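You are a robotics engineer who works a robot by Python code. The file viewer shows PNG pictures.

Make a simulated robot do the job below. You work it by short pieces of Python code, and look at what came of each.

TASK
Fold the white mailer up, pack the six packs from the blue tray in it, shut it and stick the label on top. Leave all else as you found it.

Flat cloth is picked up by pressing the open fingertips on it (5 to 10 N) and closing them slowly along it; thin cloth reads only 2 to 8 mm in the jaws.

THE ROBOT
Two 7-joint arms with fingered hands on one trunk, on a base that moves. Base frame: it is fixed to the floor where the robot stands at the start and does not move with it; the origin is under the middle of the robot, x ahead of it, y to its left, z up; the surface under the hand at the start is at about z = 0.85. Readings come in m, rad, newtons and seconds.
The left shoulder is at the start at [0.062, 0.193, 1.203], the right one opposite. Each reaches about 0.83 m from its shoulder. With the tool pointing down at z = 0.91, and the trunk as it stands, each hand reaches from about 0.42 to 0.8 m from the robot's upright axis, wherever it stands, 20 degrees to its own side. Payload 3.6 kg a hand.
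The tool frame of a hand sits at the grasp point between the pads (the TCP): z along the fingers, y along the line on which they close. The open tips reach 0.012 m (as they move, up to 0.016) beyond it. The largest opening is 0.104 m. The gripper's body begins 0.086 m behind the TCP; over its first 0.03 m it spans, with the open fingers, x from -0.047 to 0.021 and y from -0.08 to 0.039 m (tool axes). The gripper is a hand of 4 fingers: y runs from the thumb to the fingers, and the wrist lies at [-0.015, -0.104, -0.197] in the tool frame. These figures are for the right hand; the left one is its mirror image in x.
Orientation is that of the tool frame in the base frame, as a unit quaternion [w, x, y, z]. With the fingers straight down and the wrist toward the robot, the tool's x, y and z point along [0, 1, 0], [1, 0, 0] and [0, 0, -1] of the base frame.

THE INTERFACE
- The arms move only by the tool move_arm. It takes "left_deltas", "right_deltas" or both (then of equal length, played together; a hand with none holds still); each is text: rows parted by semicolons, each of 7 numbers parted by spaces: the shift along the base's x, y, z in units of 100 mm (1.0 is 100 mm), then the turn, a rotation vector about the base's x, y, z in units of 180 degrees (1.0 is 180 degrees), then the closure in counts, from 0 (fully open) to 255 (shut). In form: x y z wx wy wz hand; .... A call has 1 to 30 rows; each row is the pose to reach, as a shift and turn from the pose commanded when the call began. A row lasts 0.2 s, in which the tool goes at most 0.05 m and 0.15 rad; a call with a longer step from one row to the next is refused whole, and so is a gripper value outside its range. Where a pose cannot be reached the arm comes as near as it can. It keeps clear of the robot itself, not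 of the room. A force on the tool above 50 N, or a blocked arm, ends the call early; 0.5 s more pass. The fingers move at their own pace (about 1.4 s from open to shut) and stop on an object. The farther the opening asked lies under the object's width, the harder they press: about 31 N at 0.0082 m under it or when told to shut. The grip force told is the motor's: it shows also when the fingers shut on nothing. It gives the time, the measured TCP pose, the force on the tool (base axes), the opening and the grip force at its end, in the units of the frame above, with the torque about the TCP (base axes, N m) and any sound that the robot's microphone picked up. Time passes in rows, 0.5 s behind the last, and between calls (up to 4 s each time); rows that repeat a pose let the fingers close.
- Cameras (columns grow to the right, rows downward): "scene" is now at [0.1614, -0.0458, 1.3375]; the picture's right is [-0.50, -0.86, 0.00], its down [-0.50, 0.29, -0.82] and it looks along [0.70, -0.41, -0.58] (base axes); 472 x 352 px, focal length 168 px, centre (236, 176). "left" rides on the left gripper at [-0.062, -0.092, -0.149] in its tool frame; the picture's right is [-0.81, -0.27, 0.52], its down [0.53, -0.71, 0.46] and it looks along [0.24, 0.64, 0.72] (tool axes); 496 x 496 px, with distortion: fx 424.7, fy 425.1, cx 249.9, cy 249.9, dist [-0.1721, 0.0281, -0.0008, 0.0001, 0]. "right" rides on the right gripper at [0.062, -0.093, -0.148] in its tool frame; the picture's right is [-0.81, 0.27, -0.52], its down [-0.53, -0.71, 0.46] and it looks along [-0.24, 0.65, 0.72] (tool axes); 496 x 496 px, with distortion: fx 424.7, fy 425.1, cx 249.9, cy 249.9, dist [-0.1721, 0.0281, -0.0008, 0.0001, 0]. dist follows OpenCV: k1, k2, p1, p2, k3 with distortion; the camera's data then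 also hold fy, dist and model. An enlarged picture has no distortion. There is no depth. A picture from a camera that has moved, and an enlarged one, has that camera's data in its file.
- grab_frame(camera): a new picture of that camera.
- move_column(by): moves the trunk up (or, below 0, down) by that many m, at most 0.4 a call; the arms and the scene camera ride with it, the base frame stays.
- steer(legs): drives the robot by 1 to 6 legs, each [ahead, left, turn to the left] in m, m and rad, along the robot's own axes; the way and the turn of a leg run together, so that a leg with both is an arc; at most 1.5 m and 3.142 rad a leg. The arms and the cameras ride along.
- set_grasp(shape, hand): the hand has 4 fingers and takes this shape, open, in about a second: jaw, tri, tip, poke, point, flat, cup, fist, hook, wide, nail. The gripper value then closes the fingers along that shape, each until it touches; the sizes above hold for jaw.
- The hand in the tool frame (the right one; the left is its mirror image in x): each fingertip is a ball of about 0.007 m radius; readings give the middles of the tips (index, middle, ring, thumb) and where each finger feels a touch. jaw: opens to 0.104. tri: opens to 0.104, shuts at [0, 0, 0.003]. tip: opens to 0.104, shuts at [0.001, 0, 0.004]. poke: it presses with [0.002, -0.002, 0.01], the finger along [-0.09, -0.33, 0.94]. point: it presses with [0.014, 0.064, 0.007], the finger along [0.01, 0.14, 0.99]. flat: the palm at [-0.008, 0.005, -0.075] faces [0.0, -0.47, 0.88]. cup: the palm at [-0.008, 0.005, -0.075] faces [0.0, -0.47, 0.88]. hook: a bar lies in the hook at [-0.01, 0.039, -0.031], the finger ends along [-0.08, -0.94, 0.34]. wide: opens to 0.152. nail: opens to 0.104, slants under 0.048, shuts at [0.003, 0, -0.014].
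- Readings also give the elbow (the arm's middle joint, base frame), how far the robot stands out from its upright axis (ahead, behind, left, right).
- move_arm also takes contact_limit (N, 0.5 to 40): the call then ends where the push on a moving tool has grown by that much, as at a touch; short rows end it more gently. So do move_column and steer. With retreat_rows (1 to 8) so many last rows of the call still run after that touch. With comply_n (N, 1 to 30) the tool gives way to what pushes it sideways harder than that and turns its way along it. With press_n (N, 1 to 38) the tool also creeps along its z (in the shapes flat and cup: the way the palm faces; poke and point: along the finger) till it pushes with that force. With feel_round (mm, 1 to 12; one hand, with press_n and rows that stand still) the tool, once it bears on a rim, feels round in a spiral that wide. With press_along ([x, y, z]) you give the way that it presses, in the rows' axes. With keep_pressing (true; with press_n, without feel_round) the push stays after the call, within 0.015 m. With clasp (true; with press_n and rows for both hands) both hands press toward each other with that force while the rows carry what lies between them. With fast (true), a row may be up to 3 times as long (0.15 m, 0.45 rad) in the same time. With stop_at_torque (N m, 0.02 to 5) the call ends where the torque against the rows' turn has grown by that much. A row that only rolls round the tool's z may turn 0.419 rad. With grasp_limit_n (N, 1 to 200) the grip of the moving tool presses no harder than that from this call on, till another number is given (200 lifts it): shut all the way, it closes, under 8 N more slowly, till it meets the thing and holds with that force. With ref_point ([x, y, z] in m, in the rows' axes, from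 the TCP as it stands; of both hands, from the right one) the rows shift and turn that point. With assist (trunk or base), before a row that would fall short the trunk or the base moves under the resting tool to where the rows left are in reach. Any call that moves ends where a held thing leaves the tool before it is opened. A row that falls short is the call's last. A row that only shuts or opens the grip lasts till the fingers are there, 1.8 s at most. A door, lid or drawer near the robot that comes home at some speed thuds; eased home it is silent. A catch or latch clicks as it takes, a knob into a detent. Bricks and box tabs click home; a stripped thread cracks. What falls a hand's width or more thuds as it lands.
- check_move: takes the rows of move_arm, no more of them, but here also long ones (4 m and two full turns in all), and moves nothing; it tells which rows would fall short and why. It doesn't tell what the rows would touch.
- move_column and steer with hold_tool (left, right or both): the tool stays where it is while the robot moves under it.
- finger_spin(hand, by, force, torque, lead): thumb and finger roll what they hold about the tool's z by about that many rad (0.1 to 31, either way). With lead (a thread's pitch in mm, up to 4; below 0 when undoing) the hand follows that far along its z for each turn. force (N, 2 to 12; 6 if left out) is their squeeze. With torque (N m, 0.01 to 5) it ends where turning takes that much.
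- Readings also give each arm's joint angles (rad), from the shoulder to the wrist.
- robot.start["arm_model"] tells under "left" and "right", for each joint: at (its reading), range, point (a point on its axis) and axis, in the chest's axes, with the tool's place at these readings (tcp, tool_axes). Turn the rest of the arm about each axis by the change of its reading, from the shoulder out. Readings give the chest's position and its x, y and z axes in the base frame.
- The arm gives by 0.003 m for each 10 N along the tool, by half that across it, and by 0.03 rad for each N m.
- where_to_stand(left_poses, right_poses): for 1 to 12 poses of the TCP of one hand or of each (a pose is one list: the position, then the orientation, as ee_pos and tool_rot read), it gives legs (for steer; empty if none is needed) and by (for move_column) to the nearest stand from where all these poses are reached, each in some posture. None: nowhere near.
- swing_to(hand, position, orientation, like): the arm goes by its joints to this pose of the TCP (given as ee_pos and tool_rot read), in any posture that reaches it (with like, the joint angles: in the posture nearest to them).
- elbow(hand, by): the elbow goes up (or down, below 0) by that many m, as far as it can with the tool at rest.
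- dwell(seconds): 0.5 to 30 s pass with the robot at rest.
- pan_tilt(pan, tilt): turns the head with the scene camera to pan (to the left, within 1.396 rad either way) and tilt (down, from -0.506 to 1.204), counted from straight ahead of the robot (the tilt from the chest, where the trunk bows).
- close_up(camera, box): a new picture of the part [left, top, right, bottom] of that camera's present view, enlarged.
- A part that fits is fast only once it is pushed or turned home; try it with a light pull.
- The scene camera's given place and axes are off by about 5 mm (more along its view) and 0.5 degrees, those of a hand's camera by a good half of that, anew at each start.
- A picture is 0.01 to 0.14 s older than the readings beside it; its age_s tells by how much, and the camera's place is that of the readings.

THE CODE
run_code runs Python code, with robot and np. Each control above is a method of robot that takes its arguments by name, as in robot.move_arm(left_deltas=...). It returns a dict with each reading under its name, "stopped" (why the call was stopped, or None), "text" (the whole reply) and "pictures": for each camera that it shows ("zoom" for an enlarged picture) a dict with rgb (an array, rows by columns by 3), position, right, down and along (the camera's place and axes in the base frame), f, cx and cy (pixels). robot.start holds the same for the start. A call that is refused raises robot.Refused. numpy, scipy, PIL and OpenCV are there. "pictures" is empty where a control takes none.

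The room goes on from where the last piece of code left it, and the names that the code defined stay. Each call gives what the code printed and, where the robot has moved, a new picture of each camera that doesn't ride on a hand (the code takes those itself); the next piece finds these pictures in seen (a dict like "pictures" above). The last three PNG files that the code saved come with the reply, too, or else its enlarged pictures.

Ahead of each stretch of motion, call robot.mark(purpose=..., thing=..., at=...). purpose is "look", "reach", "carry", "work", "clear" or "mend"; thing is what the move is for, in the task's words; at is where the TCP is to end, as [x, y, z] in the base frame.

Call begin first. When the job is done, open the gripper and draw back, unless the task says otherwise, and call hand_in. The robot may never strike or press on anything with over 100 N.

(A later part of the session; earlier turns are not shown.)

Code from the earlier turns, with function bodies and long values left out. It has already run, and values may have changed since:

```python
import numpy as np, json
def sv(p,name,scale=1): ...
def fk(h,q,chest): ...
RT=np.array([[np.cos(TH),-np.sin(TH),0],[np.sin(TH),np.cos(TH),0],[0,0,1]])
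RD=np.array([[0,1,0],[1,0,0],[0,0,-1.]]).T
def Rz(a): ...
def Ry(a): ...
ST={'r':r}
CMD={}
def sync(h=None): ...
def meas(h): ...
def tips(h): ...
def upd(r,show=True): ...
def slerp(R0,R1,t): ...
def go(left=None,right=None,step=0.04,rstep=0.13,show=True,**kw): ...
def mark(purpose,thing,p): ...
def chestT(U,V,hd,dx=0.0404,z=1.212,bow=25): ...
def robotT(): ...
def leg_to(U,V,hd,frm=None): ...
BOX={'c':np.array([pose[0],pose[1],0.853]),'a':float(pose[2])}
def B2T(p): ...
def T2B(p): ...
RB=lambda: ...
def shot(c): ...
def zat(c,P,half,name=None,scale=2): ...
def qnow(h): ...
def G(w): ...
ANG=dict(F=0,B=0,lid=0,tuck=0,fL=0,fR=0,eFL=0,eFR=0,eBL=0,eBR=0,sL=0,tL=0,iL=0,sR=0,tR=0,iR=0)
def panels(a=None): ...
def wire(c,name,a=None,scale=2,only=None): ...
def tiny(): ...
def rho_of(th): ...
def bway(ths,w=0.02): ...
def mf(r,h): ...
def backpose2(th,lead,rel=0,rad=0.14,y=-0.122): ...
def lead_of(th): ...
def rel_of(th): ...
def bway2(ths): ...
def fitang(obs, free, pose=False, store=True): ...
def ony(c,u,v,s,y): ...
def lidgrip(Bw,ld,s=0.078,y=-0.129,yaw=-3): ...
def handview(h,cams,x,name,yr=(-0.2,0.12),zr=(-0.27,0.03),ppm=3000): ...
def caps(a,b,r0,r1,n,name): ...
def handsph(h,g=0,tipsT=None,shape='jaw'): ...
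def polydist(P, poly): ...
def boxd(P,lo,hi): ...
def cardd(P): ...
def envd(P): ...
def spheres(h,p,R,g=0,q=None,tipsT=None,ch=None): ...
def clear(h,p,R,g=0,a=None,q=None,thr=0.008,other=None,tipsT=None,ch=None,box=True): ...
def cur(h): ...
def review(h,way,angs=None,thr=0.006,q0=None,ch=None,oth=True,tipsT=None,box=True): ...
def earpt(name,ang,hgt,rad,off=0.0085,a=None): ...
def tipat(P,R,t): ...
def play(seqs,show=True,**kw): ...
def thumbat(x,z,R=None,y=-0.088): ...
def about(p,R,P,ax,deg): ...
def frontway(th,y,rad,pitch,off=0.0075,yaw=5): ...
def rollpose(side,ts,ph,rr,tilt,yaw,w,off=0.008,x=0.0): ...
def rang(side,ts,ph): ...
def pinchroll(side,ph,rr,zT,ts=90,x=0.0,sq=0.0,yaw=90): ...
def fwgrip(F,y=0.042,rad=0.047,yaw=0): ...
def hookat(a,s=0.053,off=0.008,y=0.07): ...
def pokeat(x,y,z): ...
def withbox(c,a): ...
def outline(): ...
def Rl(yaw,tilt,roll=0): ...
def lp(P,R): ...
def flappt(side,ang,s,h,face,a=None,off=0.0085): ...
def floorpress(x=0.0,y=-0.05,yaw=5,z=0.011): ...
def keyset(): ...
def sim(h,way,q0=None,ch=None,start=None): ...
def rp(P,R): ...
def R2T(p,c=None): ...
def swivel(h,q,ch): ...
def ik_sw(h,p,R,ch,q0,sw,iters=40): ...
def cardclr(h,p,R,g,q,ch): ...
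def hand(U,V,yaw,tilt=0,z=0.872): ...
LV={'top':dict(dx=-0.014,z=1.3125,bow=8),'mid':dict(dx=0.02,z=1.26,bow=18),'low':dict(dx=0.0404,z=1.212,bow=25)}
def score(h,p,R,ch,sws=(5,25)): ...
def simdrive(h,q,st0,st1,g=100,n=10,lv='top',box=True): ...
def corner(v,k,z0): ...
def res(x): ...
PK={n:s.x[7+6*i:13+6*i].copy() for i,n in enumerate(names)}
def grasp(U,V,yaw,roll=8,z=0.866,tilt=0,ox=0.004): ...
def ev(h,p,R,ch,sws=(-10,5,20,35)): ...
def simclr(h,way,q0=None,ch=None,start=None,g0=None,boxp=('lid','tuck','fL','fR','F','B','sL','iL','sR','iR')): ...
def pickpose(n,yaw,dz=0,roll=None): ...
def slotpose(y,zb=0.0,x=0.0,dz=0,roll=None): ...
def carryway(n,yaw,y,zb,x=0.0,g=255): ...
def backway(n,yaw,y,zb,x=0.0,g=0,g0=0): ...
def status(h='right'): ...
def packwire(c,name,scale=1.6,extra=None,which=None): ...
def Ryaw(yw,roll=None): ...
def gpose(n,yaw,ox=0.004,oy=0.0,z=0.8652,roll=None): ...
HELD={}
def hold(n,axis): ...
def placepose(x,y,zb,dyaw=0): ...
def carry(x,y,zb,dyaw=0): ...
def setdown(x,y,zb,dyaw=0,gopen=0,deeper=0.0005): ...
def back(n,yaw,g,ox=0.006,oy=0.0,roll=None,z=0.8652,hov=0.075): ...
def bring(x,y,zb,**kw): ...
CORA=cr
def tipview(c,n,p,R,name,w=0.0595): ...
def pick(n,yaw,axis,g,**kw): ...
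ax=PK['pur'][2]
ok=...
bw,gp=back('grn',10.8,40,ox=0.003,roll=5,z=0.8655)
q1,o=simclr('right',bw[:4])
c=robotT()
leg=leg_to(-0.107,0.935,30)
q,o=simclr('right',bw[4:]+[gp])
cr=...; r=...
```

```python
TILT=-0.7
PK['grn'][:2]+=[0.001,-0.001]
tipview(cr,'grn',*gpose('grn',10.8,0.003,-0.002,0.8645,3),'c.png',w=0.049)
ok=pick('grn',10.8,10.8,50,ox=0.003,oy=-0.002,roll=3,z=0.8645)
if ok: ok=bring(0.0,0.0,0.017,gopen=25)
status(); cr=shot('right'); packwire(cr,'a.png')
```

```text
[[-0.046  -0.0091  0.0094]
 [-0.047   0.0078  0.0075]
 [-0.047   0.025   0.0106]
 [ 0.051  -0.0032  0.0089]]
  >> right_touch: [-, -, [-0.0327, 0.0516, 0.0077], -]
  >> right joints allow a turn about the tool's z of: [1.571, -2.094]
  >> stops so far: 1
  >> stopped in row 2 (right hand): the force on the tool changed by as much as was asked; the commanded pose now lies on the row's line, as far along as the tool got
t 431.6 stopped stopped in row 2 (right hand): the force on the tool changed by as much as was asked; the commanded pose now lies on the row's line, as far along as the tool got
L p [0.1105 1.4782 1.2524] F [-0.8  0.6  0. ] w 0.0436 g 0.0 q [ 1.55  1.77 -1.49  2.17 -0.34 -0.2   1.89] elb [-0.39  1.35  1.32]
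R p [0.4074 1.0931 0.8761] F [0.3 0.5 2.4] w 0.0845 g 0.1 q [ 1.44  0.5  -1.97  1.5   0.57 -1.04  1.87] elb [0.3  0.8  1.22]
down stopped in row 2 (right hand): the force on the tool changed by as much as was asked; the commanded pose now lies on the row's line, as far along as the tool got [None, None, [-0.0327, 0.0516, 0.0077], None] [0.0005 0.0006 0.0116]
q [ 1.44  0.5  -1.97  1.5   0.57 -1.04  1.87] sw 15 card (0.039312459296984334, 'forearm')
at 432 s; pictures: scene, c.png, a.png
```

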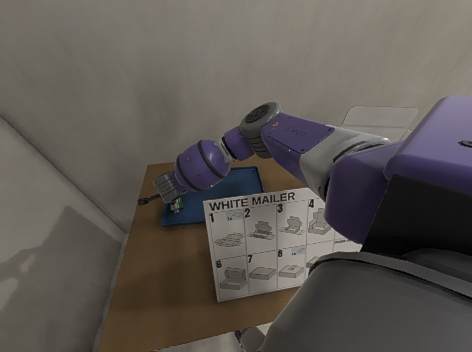

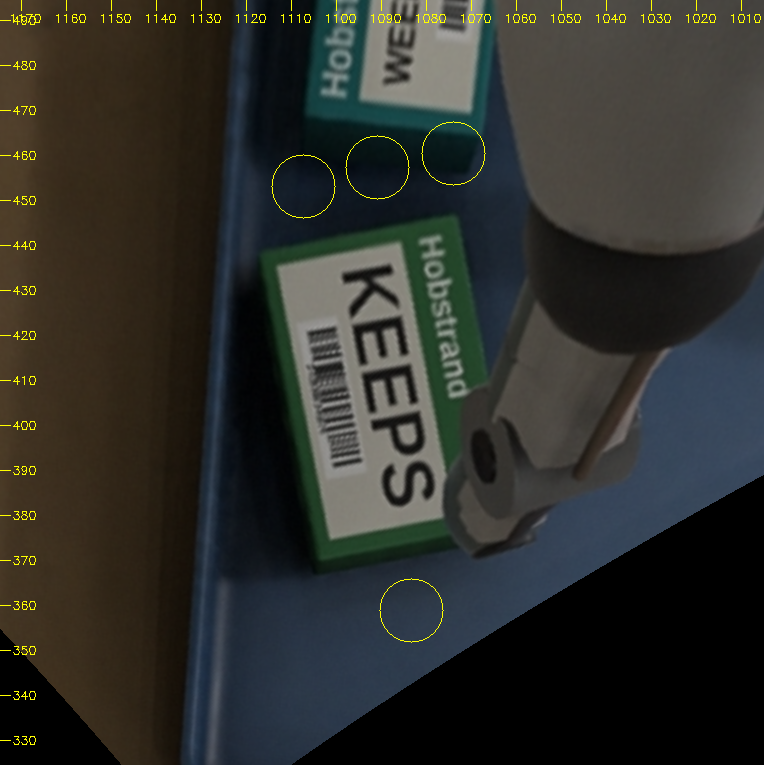

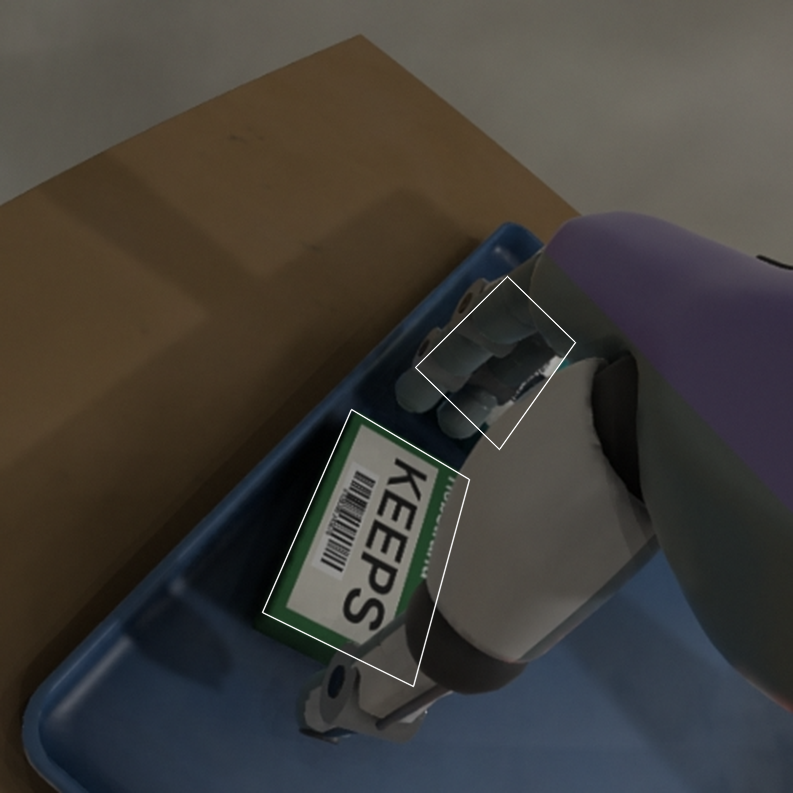

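```python
p,R=gpose('grn',17.5,-0.002,-0.004,0.8645,3)
tipview(cr if False else CORA,'grn',p,R,'c.png',w=0.049)
mark('mend','packs',p)
r=go(right=[(p+[0,0,0.015],R,50)],show=False); print(r.get('right_touch'))
r=go(right=[(p,R,50)],step=0.008,contact_limit=4,show=False); print('down',r['stopped'],r.get('right_touch'),(meas('right')[0]-p).round(4))
ok=meas('right')[0][2]<p[2]+0.003
if ok:
    p,R=CMD['right']
    r=go(right=[(p,R,255)]*3,grasp_limit_n=12,show=False); print('grip',r['right_width'],r['right_gripper_force'],r.get('right_touch'))
    print(((tips('right')-[*PK['grn'][:2],0.853])@Rz(10.8)).round(4).tolist())
status(); cr=shot('right'); packwire(cr,'a.png')
```

```text
[[-0.0433 -0.0092  0.0094]
 [-0.0462  0.0075  0.0075]
 [-0.0482  0.0246  0.0106]
 [ 0.0524  0.008   0.0089]]
None
  >> right joints allow a turn about the tool's z of: [1.571, -1.047]
  >> stops so far: 1
  >> stopped in row 2 (right hand): the force on the tool changed by as much as was asked; the commanded pose now lies on the row's line, as far along as the tool got
t 433.1 stopped stopped in row 2 (right hand): the force on the tool changed by as much as was asked; the commanded pose now lies on the row's line, as far along as the tool got
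L p [0.1113 1.4767 1.2529] F [ 0.  -0.1  0.8] w 0.0436 g 0.1 q [ 1.55  1.78 -1.49  2.17 -0.34 -0.2   1.89] elb [-0.39  1.35  1.32]
R p [0.4065 1.086  0.8759] F [-0.2 -0.7  0.2] w 0.0845 g 0.0 q [ 1.45  0.55 -1.98  1.53  0.54 -0.96  1.79] elb [0.3  0.79 1.23]
down stopped in row 2 (right hand): the force on the tool changed by as much as was asked; the commanded pose now lies on the row's line, as far along as the tool got None [ 0.0001 -0.0006  0.0114]
q [ 1.45  0.55 -1.98  1.53  0.54 -0.96  1.79] sw 16 card (0.04326613977175951, 'forearm')
at 433 s; pictures: scene, c.png, a.png
```

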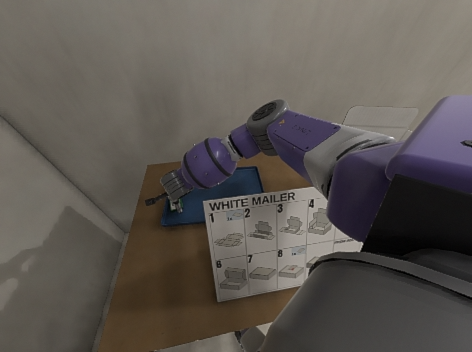

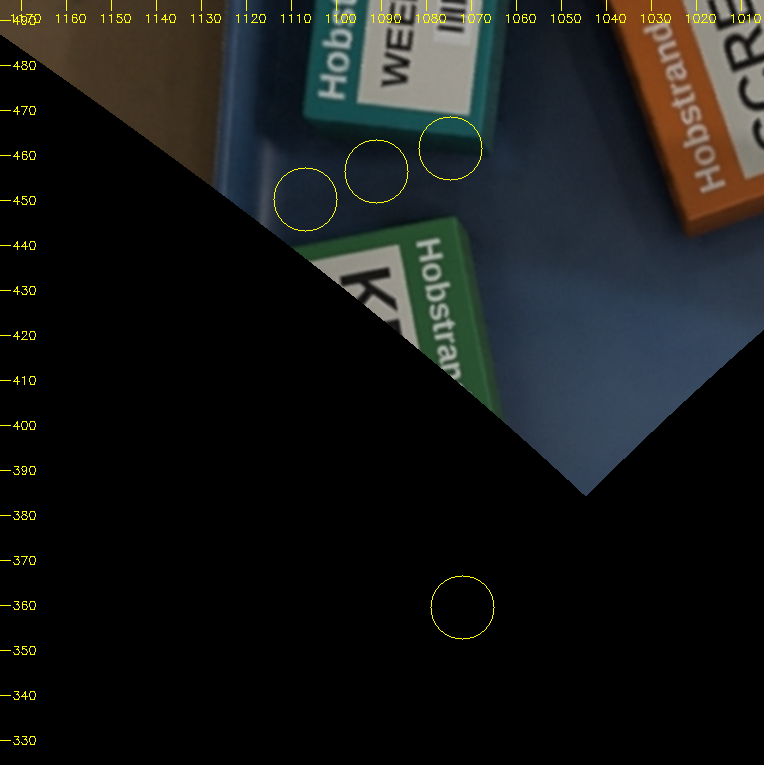

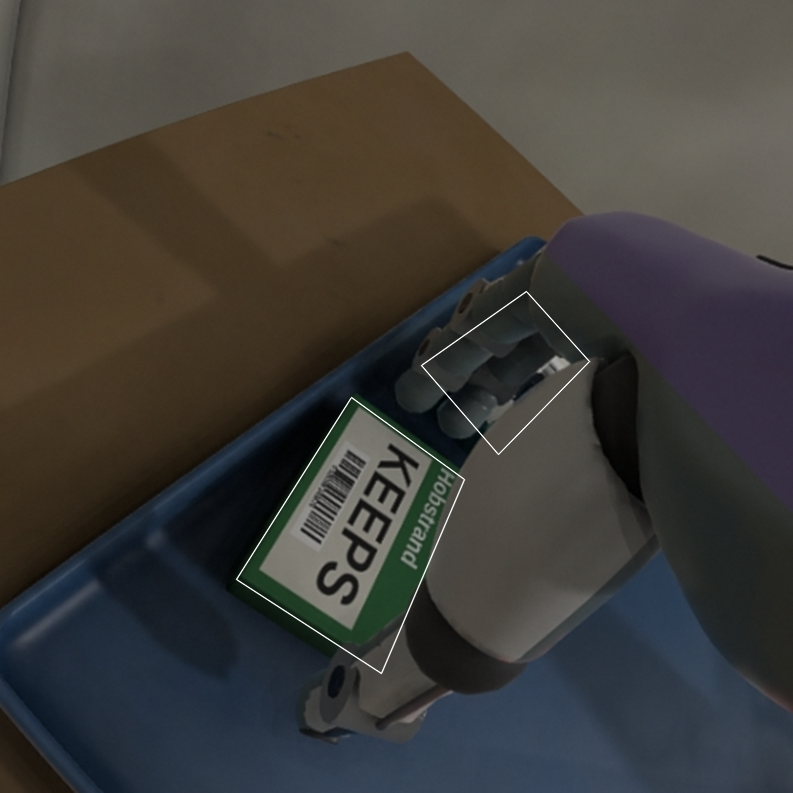

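```python
R=Ryaw(2,3); p=np.array([0.4045,1.0915,0.8645])
tipview(CORA,'grn',p,R,'c.png',w=0.0495)
T=p+np.array(ST['r']['right_fingertips'])@R.T; print(T.round(4))
mark('mend','packs',p)
r=go(right=[(p+[0,0,0.016],R,50)],rstep=0.14,show=False); print(r.get('right_touch'),tips('right').round(4).tolist())
r=go(right=[(p,R,50)],step=0.008,contact_limit=4,show=False); print('down',r['stopped'],r.get('right_touch'),(meas('right')[0]-p).round(4))
ok=meas('right')[0][2]<p[2]+0.003
if ok:
    p,R=CMD['right']
    r=go(right=[(p,R,255)]*3,grasp_limit_n=12,show=False); print('grip',r['right_width'],r['right_gripper_force'],r.get('right_touch'))
    print(((tips('right')-[*PK['grn'][:2],0.853])@Rz(10.8)).round(4).tolist())
status(); cr=shot('right'); packwire(cr,'a.png')
```

```text
[[-0.0443 -0.0013  0.0094]
 [-0.0427  0.0155  0.0075]
 [-0.04    0.0325  0.0106]
 [ 0.0535 -0.0105  0.0089]]
[[0.4526 1.0999 0.8609]
 [0.4543 1.0824 0.86  ]
 [0.4552 1.0664 0.8634]
 [0.354  1.0897 0.8611]]
None [[0.4527, 1.0999, 0.8763], [0.4543, 1.0824, 0.8754], [0.4559, 1.0653, 0.8793], [0.3541, 1.0903, 0.8773]]
down None [None, [-0.0143, 0.0511, 0.0109], None, None] [ 0.0007 -0.0001  0.0034]
q [ 1.4   0.45 -1.94  1.45  0.59 -1.15  1.98] sw 12 card (0.033991801133387484, 'forearm')
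at 435 s; pictures: scene, c.png, a.png
```

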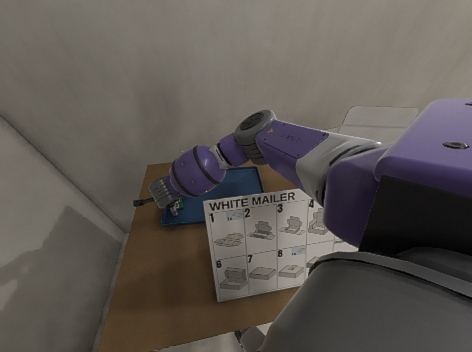

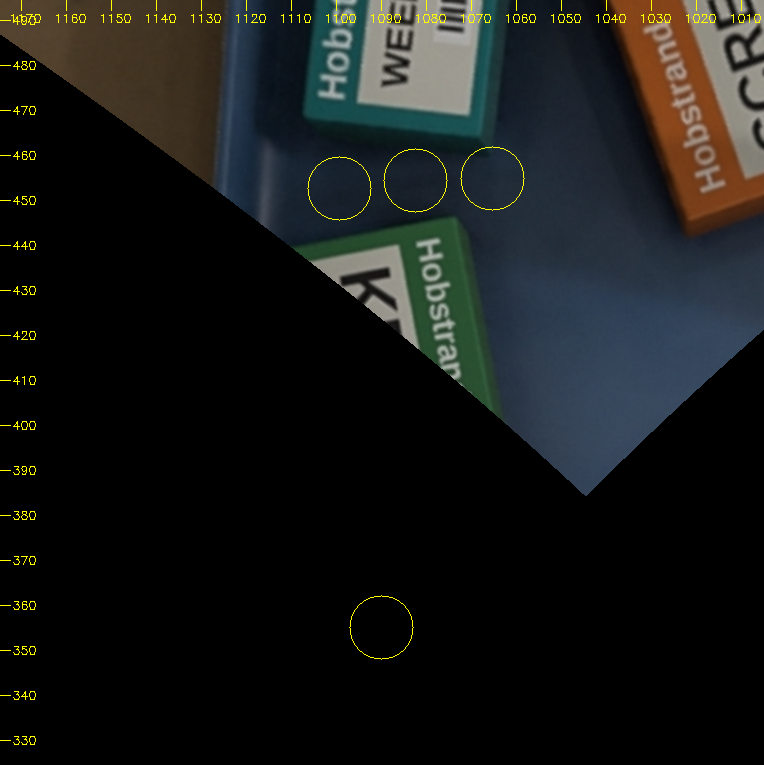

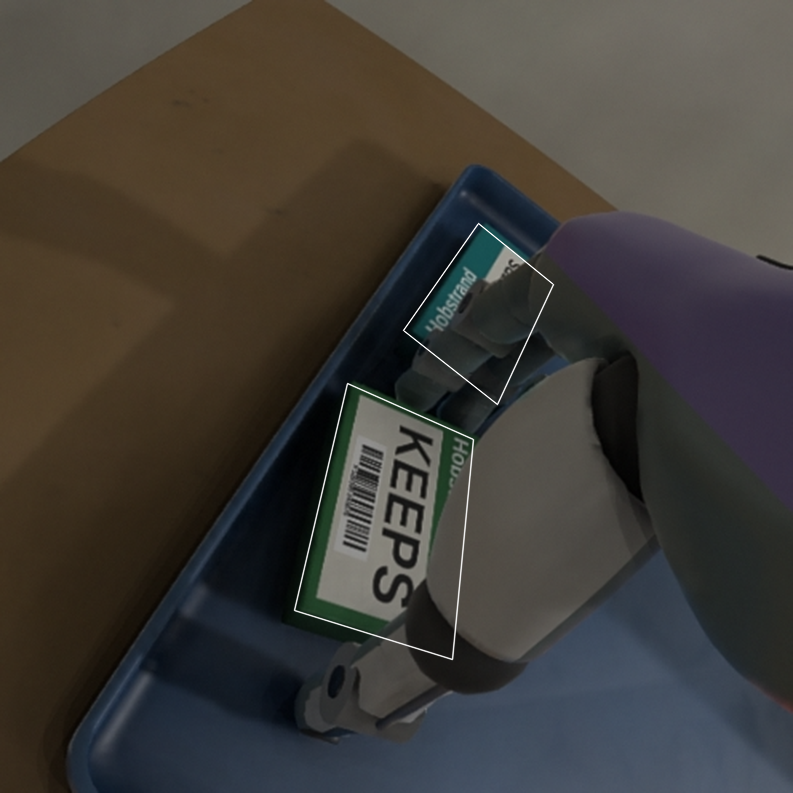

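```python
print(ST['r']['right_contact_force'])
p,R=CMD['right']; p=p+[0,0,0.001]
mark('reach','packs',p)
r=go(right=[(p,R,255)]*3,grasp_limit_n=12,show=False); print('grip',r['right_width'],r['right_gripper_force'],r.get('right_touch'))
print(((tips('right')-[*PK['grn'][:2],0.853])@Rz(10.8)).round(4).tolist())
status(); cr=shot('right'); packwire(cr,'a.png')
```

```text
[1.5, 0.9, 1.5]
grip 0.0682 11.6 [[0.0053, 0.0342, 0.0038], [-0.0132, 0.0387, 0.0086], None, [0.0009, -0.0359, 0.0028]]
[[0.0369, 0.0025, 0.0112], [0.0361, -0.0147, 0.0105], [0.0272, -0.0302, 0.0133], [-0.0461, 0.0084, 0.012]]
q [ 1.4   0.45 -1.94  1.45  0.59 -1.15  1.97] sw 12 card (0.03402667867409223, 'forearm')
at 436 s; pictures: scene, a.png
```

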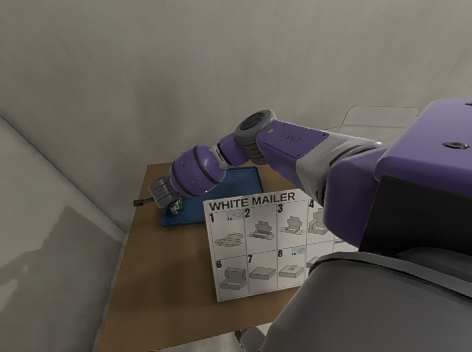

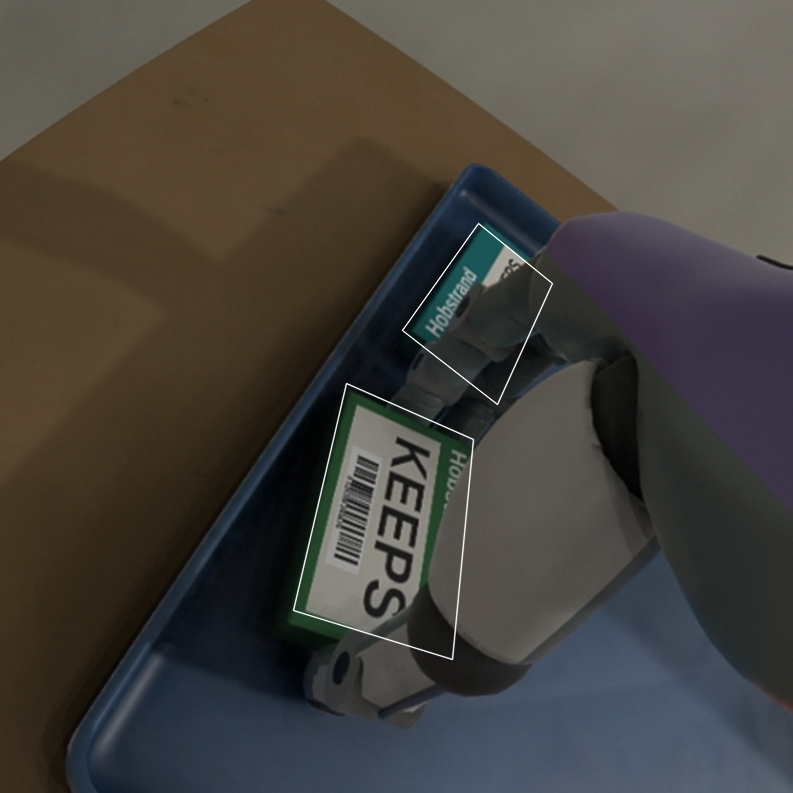

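```python
PK['grn'][:2]+=(Rz(10.8)@[-0.0047,0,0])[:2]
hold('grn',10.0); HELD['off']=HELD['off']+CMD['right'][1].T@[0,0,0.002]
ok=bring(0.0,0.0,0.017,gopen=25)
status(); cr=shot('right'); packwire(cr,'a.png')
```

```text
[ 1.99  2.1  -2.43  1.21  1.67 -0.29  0.07] {'m': 0.14, 'e': 0.0001, 'sw': 26, 'card': (35, 'forearm')}
carried None 0.0654 [[0.0055, 0.0349, 0.0039], [-0.0105, 0.0368, 0.0042], None, [0.0001, -0.0349, 0.0032]]
  >> right_touch: [[0.0049, 0.0353, 0.004], [-0.011, 0.0374, 0.0038], [-0.0311, 0.0339, 0.0083], [0.0012, -0.0345, 0.0031]]
  >> right joints allow a turn about the tool's z of: [0.0, 0.0]
  >> stops so far: 1
  >> stopped in row 2 (right hand): the force on the tool changed by as much as was asked; the commanded pose now lies on the row's line, as far along as the tool got
t 443.8 stopped stopped in row 2 (right hand): the force on the tool changed by as much as was asked; the commanded pose now lies on the row's line, as far along as the tool got
L p [0.1098 1.4771 1.2531] F [ 0.2 -0.  -0.7] w 0.0436 g 0.1 q [ 1.55  1.78 -1.49  2.17 -0.33 -0.2   1.89] elb [-0.39  1.35  1.32]
R p [0.3454 0.3434 0.8942] F [ 0.2 -0.5  0.5] w 0.066 g 12.0 q [ 1.97  2.11 -2.4   1.23  1.63 -0.3   0.1 ] elb [0.02 0.47 1.25]
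down stopped in row 2 (right hand): the force on the tool changed by as much as was asked; the commanded pose now lies on the row's line, as far along as the tool got [-0.0007 -0.0013  0.0114] [0.0, -0.5, 0.5]
open 0.0966 None
q [ 1.96  2.11 -2.4   1.23  1.63 -0.3   0.11] sw 26 card (0.09753078282655325, 'forearm')
at 445 s; pictures: scene, b.png, a.png
```

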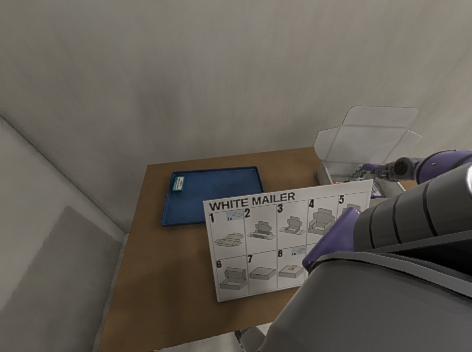

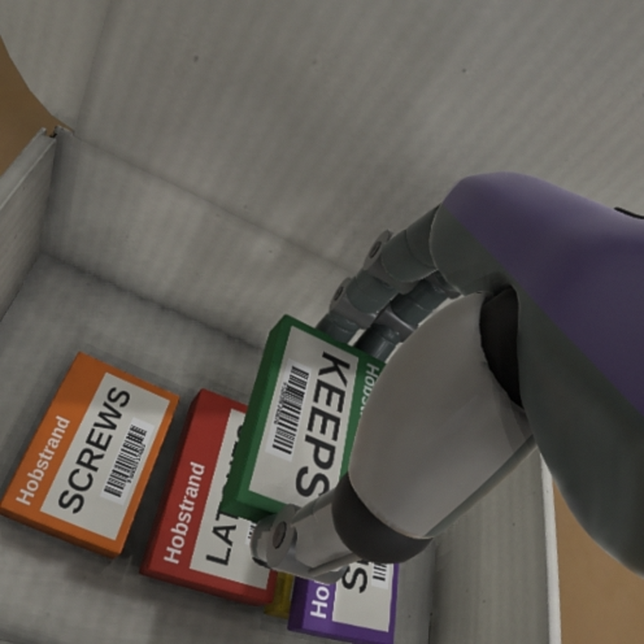

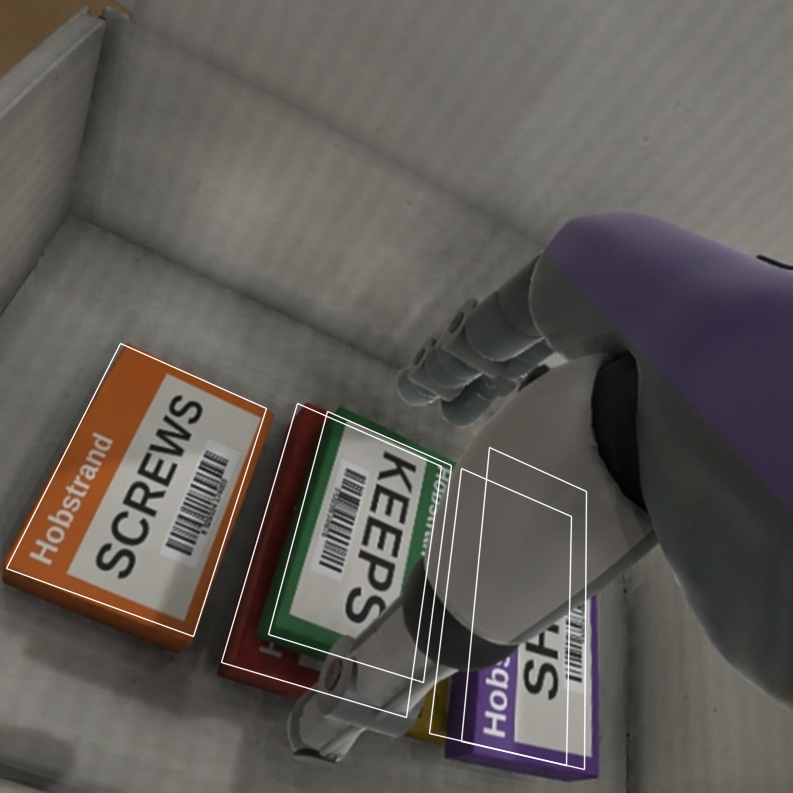

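```python
bw,gp=back('teal',-6.7,30,ox=0.004,oy=-0.002,roll=4,z=0.8665); q,o=simclr('right',bw+[gp]); print(q.round(2),o)
if o['e']<1e-3 and o.get('card',(99,))[0]>30:
    mark('reach','packs',gp[0])
    r=go(right=bw,step=0.045,rstep=0.14); status(); print(simclr('right',[gp]))
    cr=shot('right'); packwire(cr,'a.png',which=['teal']); print((meas('right')[0]-CMD['right'][0]).round(4))
    tipview(cr,'teal',gp[0],gp[1],'c.png',w=0.0535)
```

```text
[ 1.38  0.33 -1.88  0.94  0.77 -0.96  1.77] {'m': 0.26, 'e': 0.0001, 'sw': 14, 'card': (55, 'upper')}
  >> right joints allow a turn about the tool's z of: [0.698, -0.873]
  >> stops so far: 1
t 450.3 stopped None
L p [0.1108 1.477  1.2519] F [ 0.  -0.1 -0.4] w 0.0436 g 0.1 q [ 1.55  1.77 -1.5   2.17 -0.33 -0.2   1.89] elb [-0.39  1.35  1.32]
R p [0.5098 1.09   0.9423] F [ 0.5  0.2 -0.2] w 0.0943 g 0.1 q [ 1.52  0.43 -1.85  1.16  0.83 -1.1   1.74] elb [0.3  0.83 1.25]
q [ 1.52  0.43 -1.85  1.16  0.83 -1.1   1.74] sw 12 card (0.09367546478259677, 'upper')
(array([ 1.3724,  0.3255, -1.8776,  0.9394,  0.7663, -0.9645,  1.7696]), {'m': 0.69, 'e': 0.0, 'sw': 14, 'card': (55, 'upper')})
[0.0015 0.0007 0.0008]
[[ 0.0505  0.0102  0.0116]
 [ 0.0515 -0.0067  0.0094]
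 [ 0.0515 -0.024   0.0122]
 [-0.0555  0.0042  0.0109]]
at 450 s; pictures: scene, a.png, c.png
```

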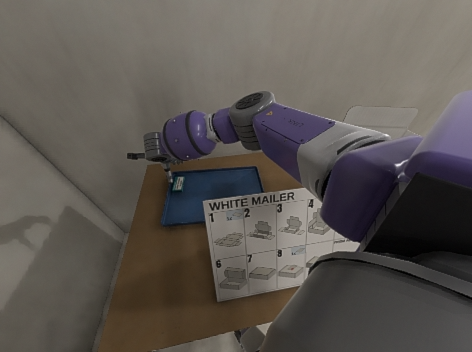

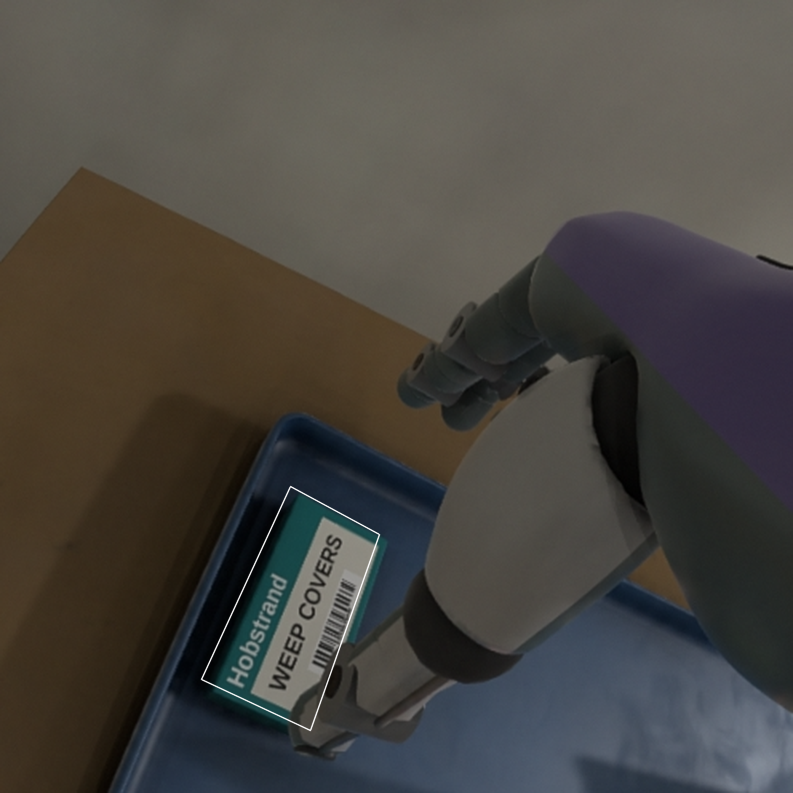

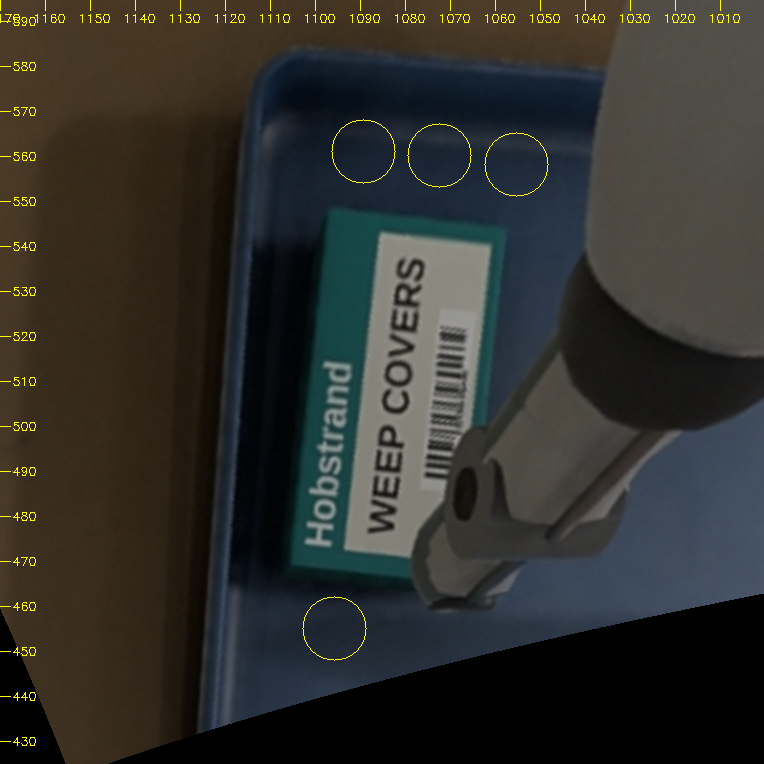

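```python
PK['teal'][:2]+=[-0.002,-0.002]
ok=pick('teal',-6.7,-6.7,30,ox=0.004,oy=-0.0005,roll=4,z=0.8657)
if ok:
    HELD['off']=HELD['off']+CMD['right'][1].T@[0,0,0.0015]
    ok=bring(0.0,0.063,0.0146,gopen=15)
status(); cr=shot('right'); packwire(cr,'a.png')
```

```text
down None [None, [-0.0156, 0.0535, 0.0124], None, None] [0.0007 0.0014 0.0014]
grip 0.0816 12.4 [[0.0062, 0.0433, -0.0008], [-0.0116, 0.0426, 0.0049], [-0.0232, 0.0425, 0.0002], [0.0016, -0.037, 0.0037]]
[[0.0496, 0.0118, 0.0091], [0.0471, -0.0055, 0.0094], [0.0461, -0.0225, 0.0133], [-0.0411, 0.006, 0.0094]]
q [ 1.38  0.34 -1.88  0.95  0.77 -0.96  1.77] sw 14 card (0.05699677952667655, 'upper')
[ 1.81  2.02 -2.43  1.38  1.58 -0.15  0.24] {'m': 0.14, 'e': 0.0001, 'sw': 36, 'card': (55, 'camera')}
carried None 0.0821 [[0.0059, 0.042, -0.0012], [-0.0109, 0.0411, 0.0038], [-0.0227, 0.0414, 0.0013], [0.0004, -0.0383, 0.0042]]
  >> right_touch: [[0.0069, 0.0416, -0.0001], [-0.0094, 0.0424, 0.004], [-0.0221, 0.0424, 0.0015], [0.0003, -0.0376, 0.0039]]
  >> right joints allow a turn about the tool's z of: [0.0, 0.0]
  >> stops so far: 1
  >> stopped in row 3 (right hand): the force on the tool changed by as much as was asked; the commanded pose now lies on the row's line, as far along as the tool got
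t 461.6 stopped stopped in row 3 (right hand): the force on the tool changed by as much as was asked; the commanded pose now lies on the row's line, as far along as the tool got
L p [0.111  1.4774 1.2516] F [ 0.5 -0.7  0.2] w 0.0436 g 0.1 q [ 1.55  1.78 -1.49  2.17 -0.33 -0.2   1.89] elb [-0.39  1.35  1.32]
R p [0.3618 0.4099 0.8818] F [-0.1  0.5  1.7] w 0.0824 g 11.7 q [ 1.84  2.01 -2.45  1.37  1.63 -0.16  0.19] elb [0.05 0.46 1.27]
down stopped in row 3 (right hand): the force on the tool changed by as much as was asked; the commanded pose now lies on the row's line, as far along as the tool got [-0.0001  0.0015  0.0016] [0.1, 0.5, 1.7]
open 0.0969 None
q [ 1.84  2.01 -2.45  1.37  1.63 -0.16  0.19] sw 35 card (0.06329935931493777, 'forearm')
at 463 s; pictures: scene, b.png, a.png
```

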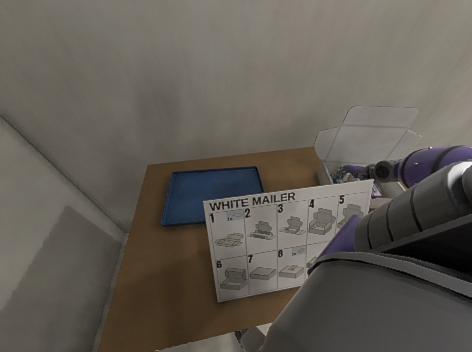

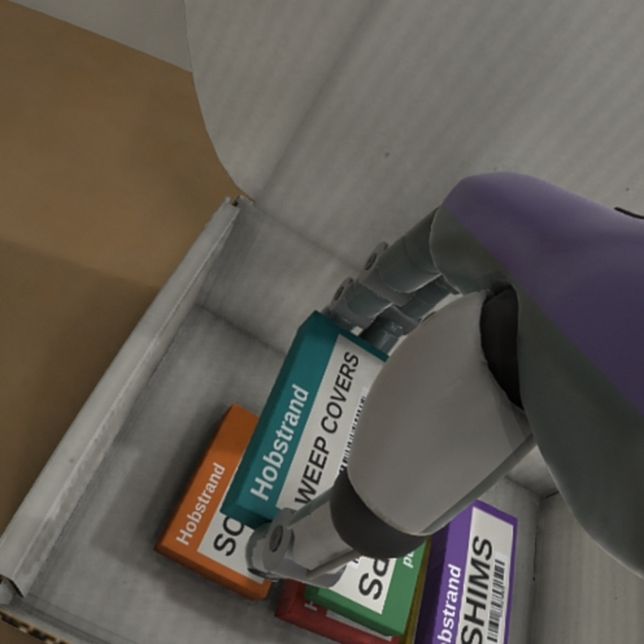

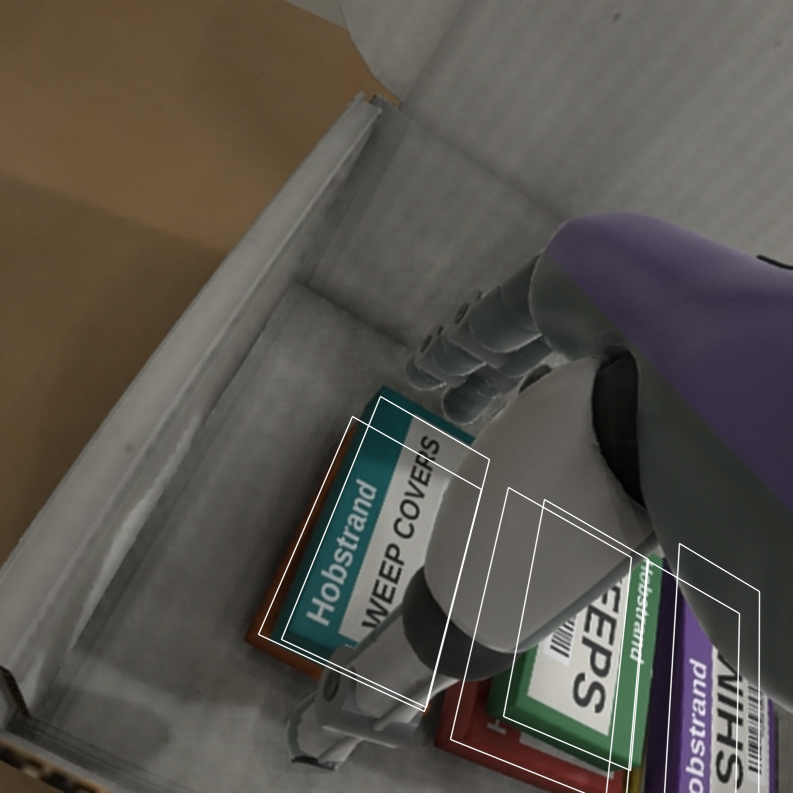

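```python
def arcpts(c,leg,n=16):
    out=[]
    for t in np.linspace(0,1,n):
        th=np.degrees(leg[2])*t; d=Rz(c[2]+th/2)@np.array([leg[0]*t,leg[1]*t,0])*np.sinc(np.radians(th)/2/np.pi); out.append((c[0]+d[0],c[1]+d[1],c[2]+th))
    return out
def simarc(h,q,c,leg,g=100,lv='top'):
    out={}; PN=panels()
    for s in arcpts(c,leg,24):
        ch=chestT(*s,**LV[lv]); p,R,_,_=fk(h,q,ch); C,rr,nm=spheres(h,p,R,g,q,None,ch); D=envd(C); Cb=T2B(C)
        for k in('lid','tuck','fL','fR','F','sR','sL'): M,poly=PN[k]; D[k]=polydist((Cb-M[:3,3])@M[:3,:3],poly)
        for k,d in D.items(): out[k]=min(out.get(k,9),round(float((d-rr).min()),3))
    return out
c=robotT(); ST_C=(-0.31,0.14,0); leg=leg_to(*ST_C); print(leg,np.round(arcpts(c,leg,6),3).tolist())
p0,R0=CMD['right']; up=[(np.array([p0[0],p0[1],0.955]),R0,15),(np.array([p0[0]-0.015,p0[1]-0.03,1.0]),R0,15)]
q,o=simclr('right',up); print(o)
print(simarc('right',q,c,leg,15)); print(simarc('left',qnow('left'),c,leg,150))
tiny()
```

```text
[-0.4076, -0.7234, -0.5214] [[-0.105, 0.935, 29.873], [-0.112, 0.769, 23.898], [-0.137, 0.605, 17.923], [-0.178, 0.444, 11.948], [-0.236, 0.289, 5.973], [-0.31, 0.14, -0.001]]
{'m': 0.25, 'e': 0.0001, 'sw': 20, 'card': (59, 'camera')}
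{'table': 0.138, 'disp': 0.131, 'label': 0.158, 'card': 0.084, 'wall': 0.426, 'lid': 0.048, 'tuck': 0.076, 'fL': 0.096, 'fR': 0.055, 'F': 0.06, 'sR': 0.059, 'sL': 0.108}
{'table': 0.371, 'disp': 0.296, 'label': 0.297, 'card': 0.109, 'wall': 0.611, 'lid': 0.36, 'tuck': 0.339, 'fL': 0.363, 'fR': 0.424, 'F': 0.33, 'sR': 0.405, 'sL': 0.331}
at 463 s; pictures: none.png
```

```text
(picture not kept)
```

```python
mark('clear','packs',up[-1][0])
r=go(right=up,step=0.04,show=False); print(r['stopped'])
cr=shot('right'); sv(cr,'b.png',1.5)
pg,Rg=fwgrip(85,y=0.04,rad=0.04)
mark('reach','white mailer',pg)
r=upd(robot.steer(legs=[leg]),False); print(r['stopped'],robotT()); sync()
r=upd(robot.pan_tilt(pan=0.05,tilt=0.75),True)
zb=zat('scene',B2T([0.03,0,0.13]),80); wire(zb,'a.png')
```

```text
None
None [-0.3164  0.1671 -0.3222]
  >> stops so far: 1
t 472.8 stopped None
L p [0.1406 0.5258 1.2543] F [ 0.4 -0.7 -0.4] w 0.0436 g 0.0 q [ 1.55  1.78 -1.49  2.17 -0.33 -0.2   1.89] elb [-0.34  0.67  1.32]
R p [-0.2098 -0.5412  0.9986] F [ 0.1  0.4 -0.3] w 0.0959 g 0.1 q [ 1.62  2.22 -1.94  1.52  1.73 -0.48  0.02] elb [-0.48 -0.29  1.32]
at 473 s; pictures: scene, b.png, a.png
```

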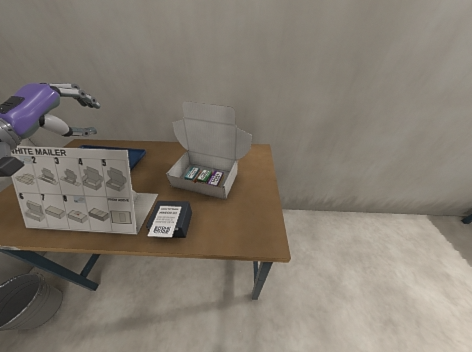

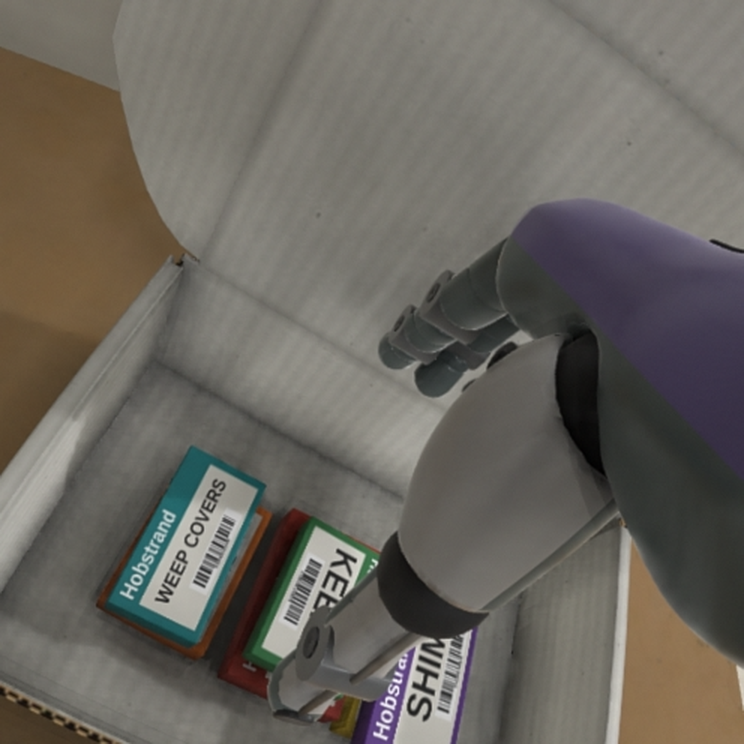

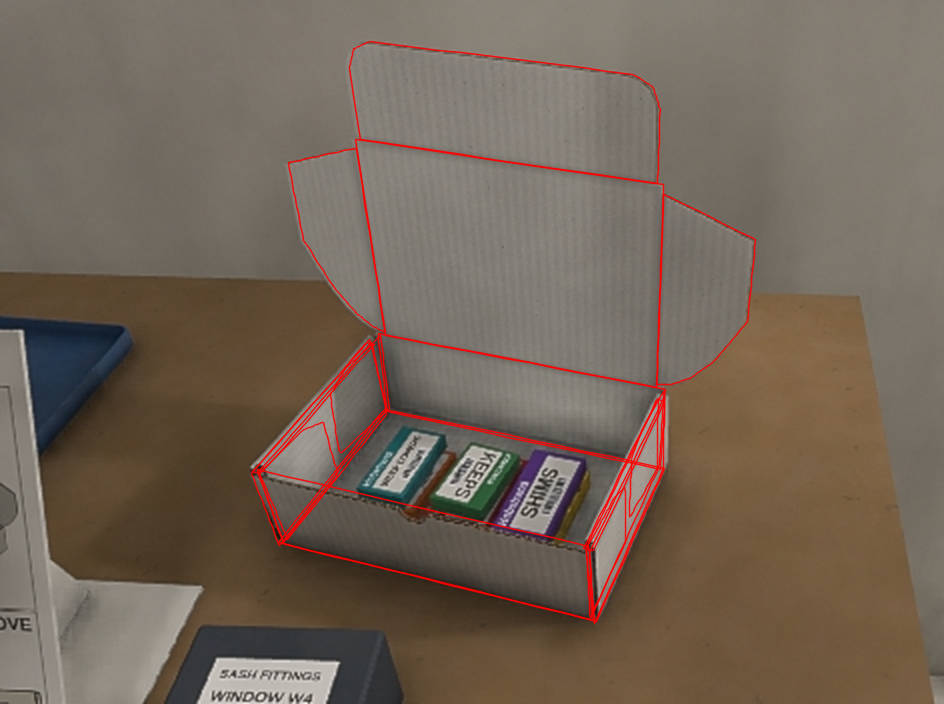

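```python
ANG.update(F=84.5,B=83,lid=1.5); BOX0=dict(BOX)
l0,lR=CMD['left']
pg,Rg=fwgrip(85,y=0.035,rad=0.043); Rg=Rz(-10)@RB()@Ry(-6)@RD
lw=[((l0+pg)/2+[0.02,-0.03,0.03],slerp(lR,Rg,0.55),155),(pg+[-0.005,0,0.085],Rg,165),(pg,Rg,170)]
q,o=simclr('left',lw); print(q.round(2),o)
MV=(((0.34,0.28),-13,-14),((0.325,0.215),-11,-19),((0.28,0.175),-10,-21),((0.22,0.165),-10,-21))
mv=[]
for cc,a,lag in MV:
    withbox(cc,a); p,R=fwgrip(85,y=0.035,rad=0.043); mv.append((p,Rz(lag)@RB()@Ry(-6)@RD,255)); O=outline(); D=envd(O); print({k:round(float(D[k].min()),3) for k in('disp','card')})
q,o=simclr('left',mv,q,None,lw[-1],boxp=()); print(q.round(2),o)
BOX.update(BOX0); tiny()
```

```text
[ 1.26  0.75 -1.58  1.14  1.37 -0.4   0.03] {'m': 0.37, 'e': 0.0001, 'sw': 6, 'card': (23, 'wrist'), 'disp': (65, 'thenar'), 'F': (14, 'indexTip')}
{'disp': 0.104, 'card': 0.186}
{'disp': 0.099, 'card': 0.221}
{'disp': 0.068, 'card': 0.237}
{'disp': 0.05, 'card': 0.231}
[ 1.06  0.69 -1.48  1.77  0.45 -0.78  0.87] {'m': 0.74, 'e': 0.0, 'sw': -10, 'disp': (66, 'thenar'), 'card': (42, 'wrist')}
at 473 s; pictures: none.png
```

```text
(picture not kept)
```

```python
pg,Rg=fwgrip(85,y=-0.008,rad=0.043); Rg=Rz(-10)@RB()@Ry(-6)@RD
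lw=[((l0+pg)/2+[0.02,-0.045,0.03],slerp(lR,Rg,0.55),155),(pg+[-0.005,0,0.085],Rg,165),(pg,Rg,170)]
q,o=simclr('left',lw); print(q.round(2),o)
mv=[]
for cc,a,lag in (((0.34,0.28),-13,-14),((0.325,0.215),-11,-19),((0.28,0.175),-10,-20),((0.22,0.165),-10,-18)):
    withbox(cc,a); p,R=fwgrip(85,y=-0.008,rad=0.043); mv.append((p,Rz(lag)@RB()@Ry(-6)@RD,255))
print(simclr('left',mv,q,None,lw[-1],boxp=())); BOX.update(BOX0)
if o['e']<1e-3 and o['card'][0]>40:
    mark('reach','white mailer',pg)
    r=go(left=lw,step=0.04,rstep=0.14,show=False); print(r['stopped'],r.get('left_touch')); status('left')
    r=go(left=[(pg,Rg,255)]*2,grasp_limit_n=200,show=False); print(r.get('left_touch'),r['left_width'],r['left_gripper_force'])
    mark('carry','white mailer',mv[-1][0])
    r=go(left=mv[:2],step=0.022,show=False); print(r['stopped'],np.array(r['left_contact_force'])@RT)
    withbox((0.325,0.215),-11); zb=zat('scene',B2T([0.03,0,0.13]),80); wire(zb,'a.png')
```

```text
[ 1.27  0.72 -1.62  1.26  1.08 -0.42  0.37] {'m': 0.35, 'e': 0.0001, 'sw': 6, 'disp': (55, 'thenar'), 'card': (65, 'wrist'), 'F': (14, 'indexTip')}
(array([ 1.0594,  0.5703, -1.499 ,  1.7662,  0.3543, -0.9042,  1.0045]), {'m': 0.75, 'e': 0.0, 'sw': -14, 'disp': (57, 'thenar'), 'card': (76, 'forearm')})
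None None
q [ 1.26  0.72 -1.6   1.25  1.07 -0.44  0.36] sw 5 card (0.06680782591242562, 'wrist')
[[-0.008, 0.0038, 0.0043], [0.0083, 0.001, 0.0035], [0.0259, -0.0021, 0.0001], [-0.0007, 0.0001, 0.0019]] 0.0 31.9
None [-1.0463  0.596   0.5   ]
at 480 s; pictures: scene, a.png
```

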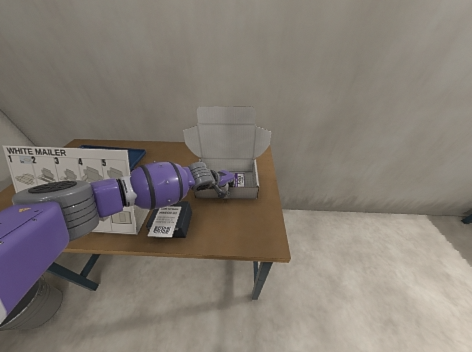

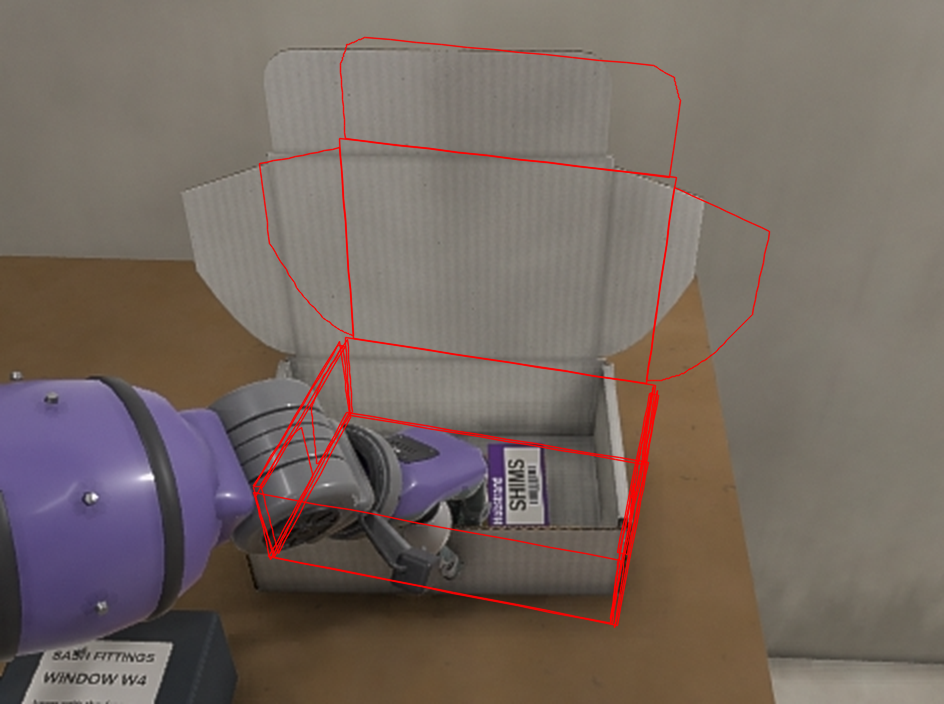

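```python
obs=[(zb,258,589,2,'sL',(-.088,.1336),-0.003),(zb,619,595,2,'sR',(-.088,-.1336),-0.003),(zb,268,154,2,'lid',(.338,.1224),0),(zb,613,156,2,'lid',(.338,-.1224),0),(zb,704,202,2,'fR',(.305,-.1916),0),(zb,182,191,2,'fL',(.305,.1916),0),(zb,622,528,2,'F',(-.1652,-.13),-0.003)]
fitang(obs,['F','lid'],pose=True); print(T2B(meas('left')[0]),ST['r'].get('left_touch'))
p0,R0=CMD['left']
mv=[(np.array([0.215,0.175,p0[2]]),R0,255),(np.array([0.18,0.155,p0[2]]),R0,255),(np.array([0.135,0.16,p0[2]]),R0,255)]
pb=T2B(p0); BOX0=dict(BOX)
for (p,R,g) in mv:
    for a in (10,-5):
        cc=p-Rz(a)@np.array([pb[0],pb[1],0]); withbox(cc,a); O=outline(); print(a,cc.round(3),round(float(envd(O)['disp'].min()),3),end=' | ')
    print()
BOX.update(BOX0); print(simclr('left',mv,boxp=())); tiny()
```

```text
{'F': 86.3, 'lid': 4.8} [327.4 234.8   1.7] res px [3.5 0.8 1.7 1.2 2.2 1.4 1.3]
[-0.0937 -0.0078  0.0403] [[-0.0057, 0.0069, 0.0037], [0.009, -0.0011, 0.0019], None, [-0.0014, -0.0004, 0.002]]
10 [0.305 0.199 0.894] 0.061 | -5 [0.308 0.175 0.894] 0.087 | 
10 [0.27  0.179 0.894] 0.067 | -5 [0.273 0.155 0.894] 0.078 | 
10 [0.225 0.184 0.894] 0.054 | -5 [0.228 0.16  0.894] 0.062 | 
(array([ 1.0712,  0.5351, -1.4979,  1.7255,  0.3844, -0.8817,  0.9596]), {'m': 0.79, 'e': 0.0, 'sw': -14})
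at 480 s; pictures: none.png
```

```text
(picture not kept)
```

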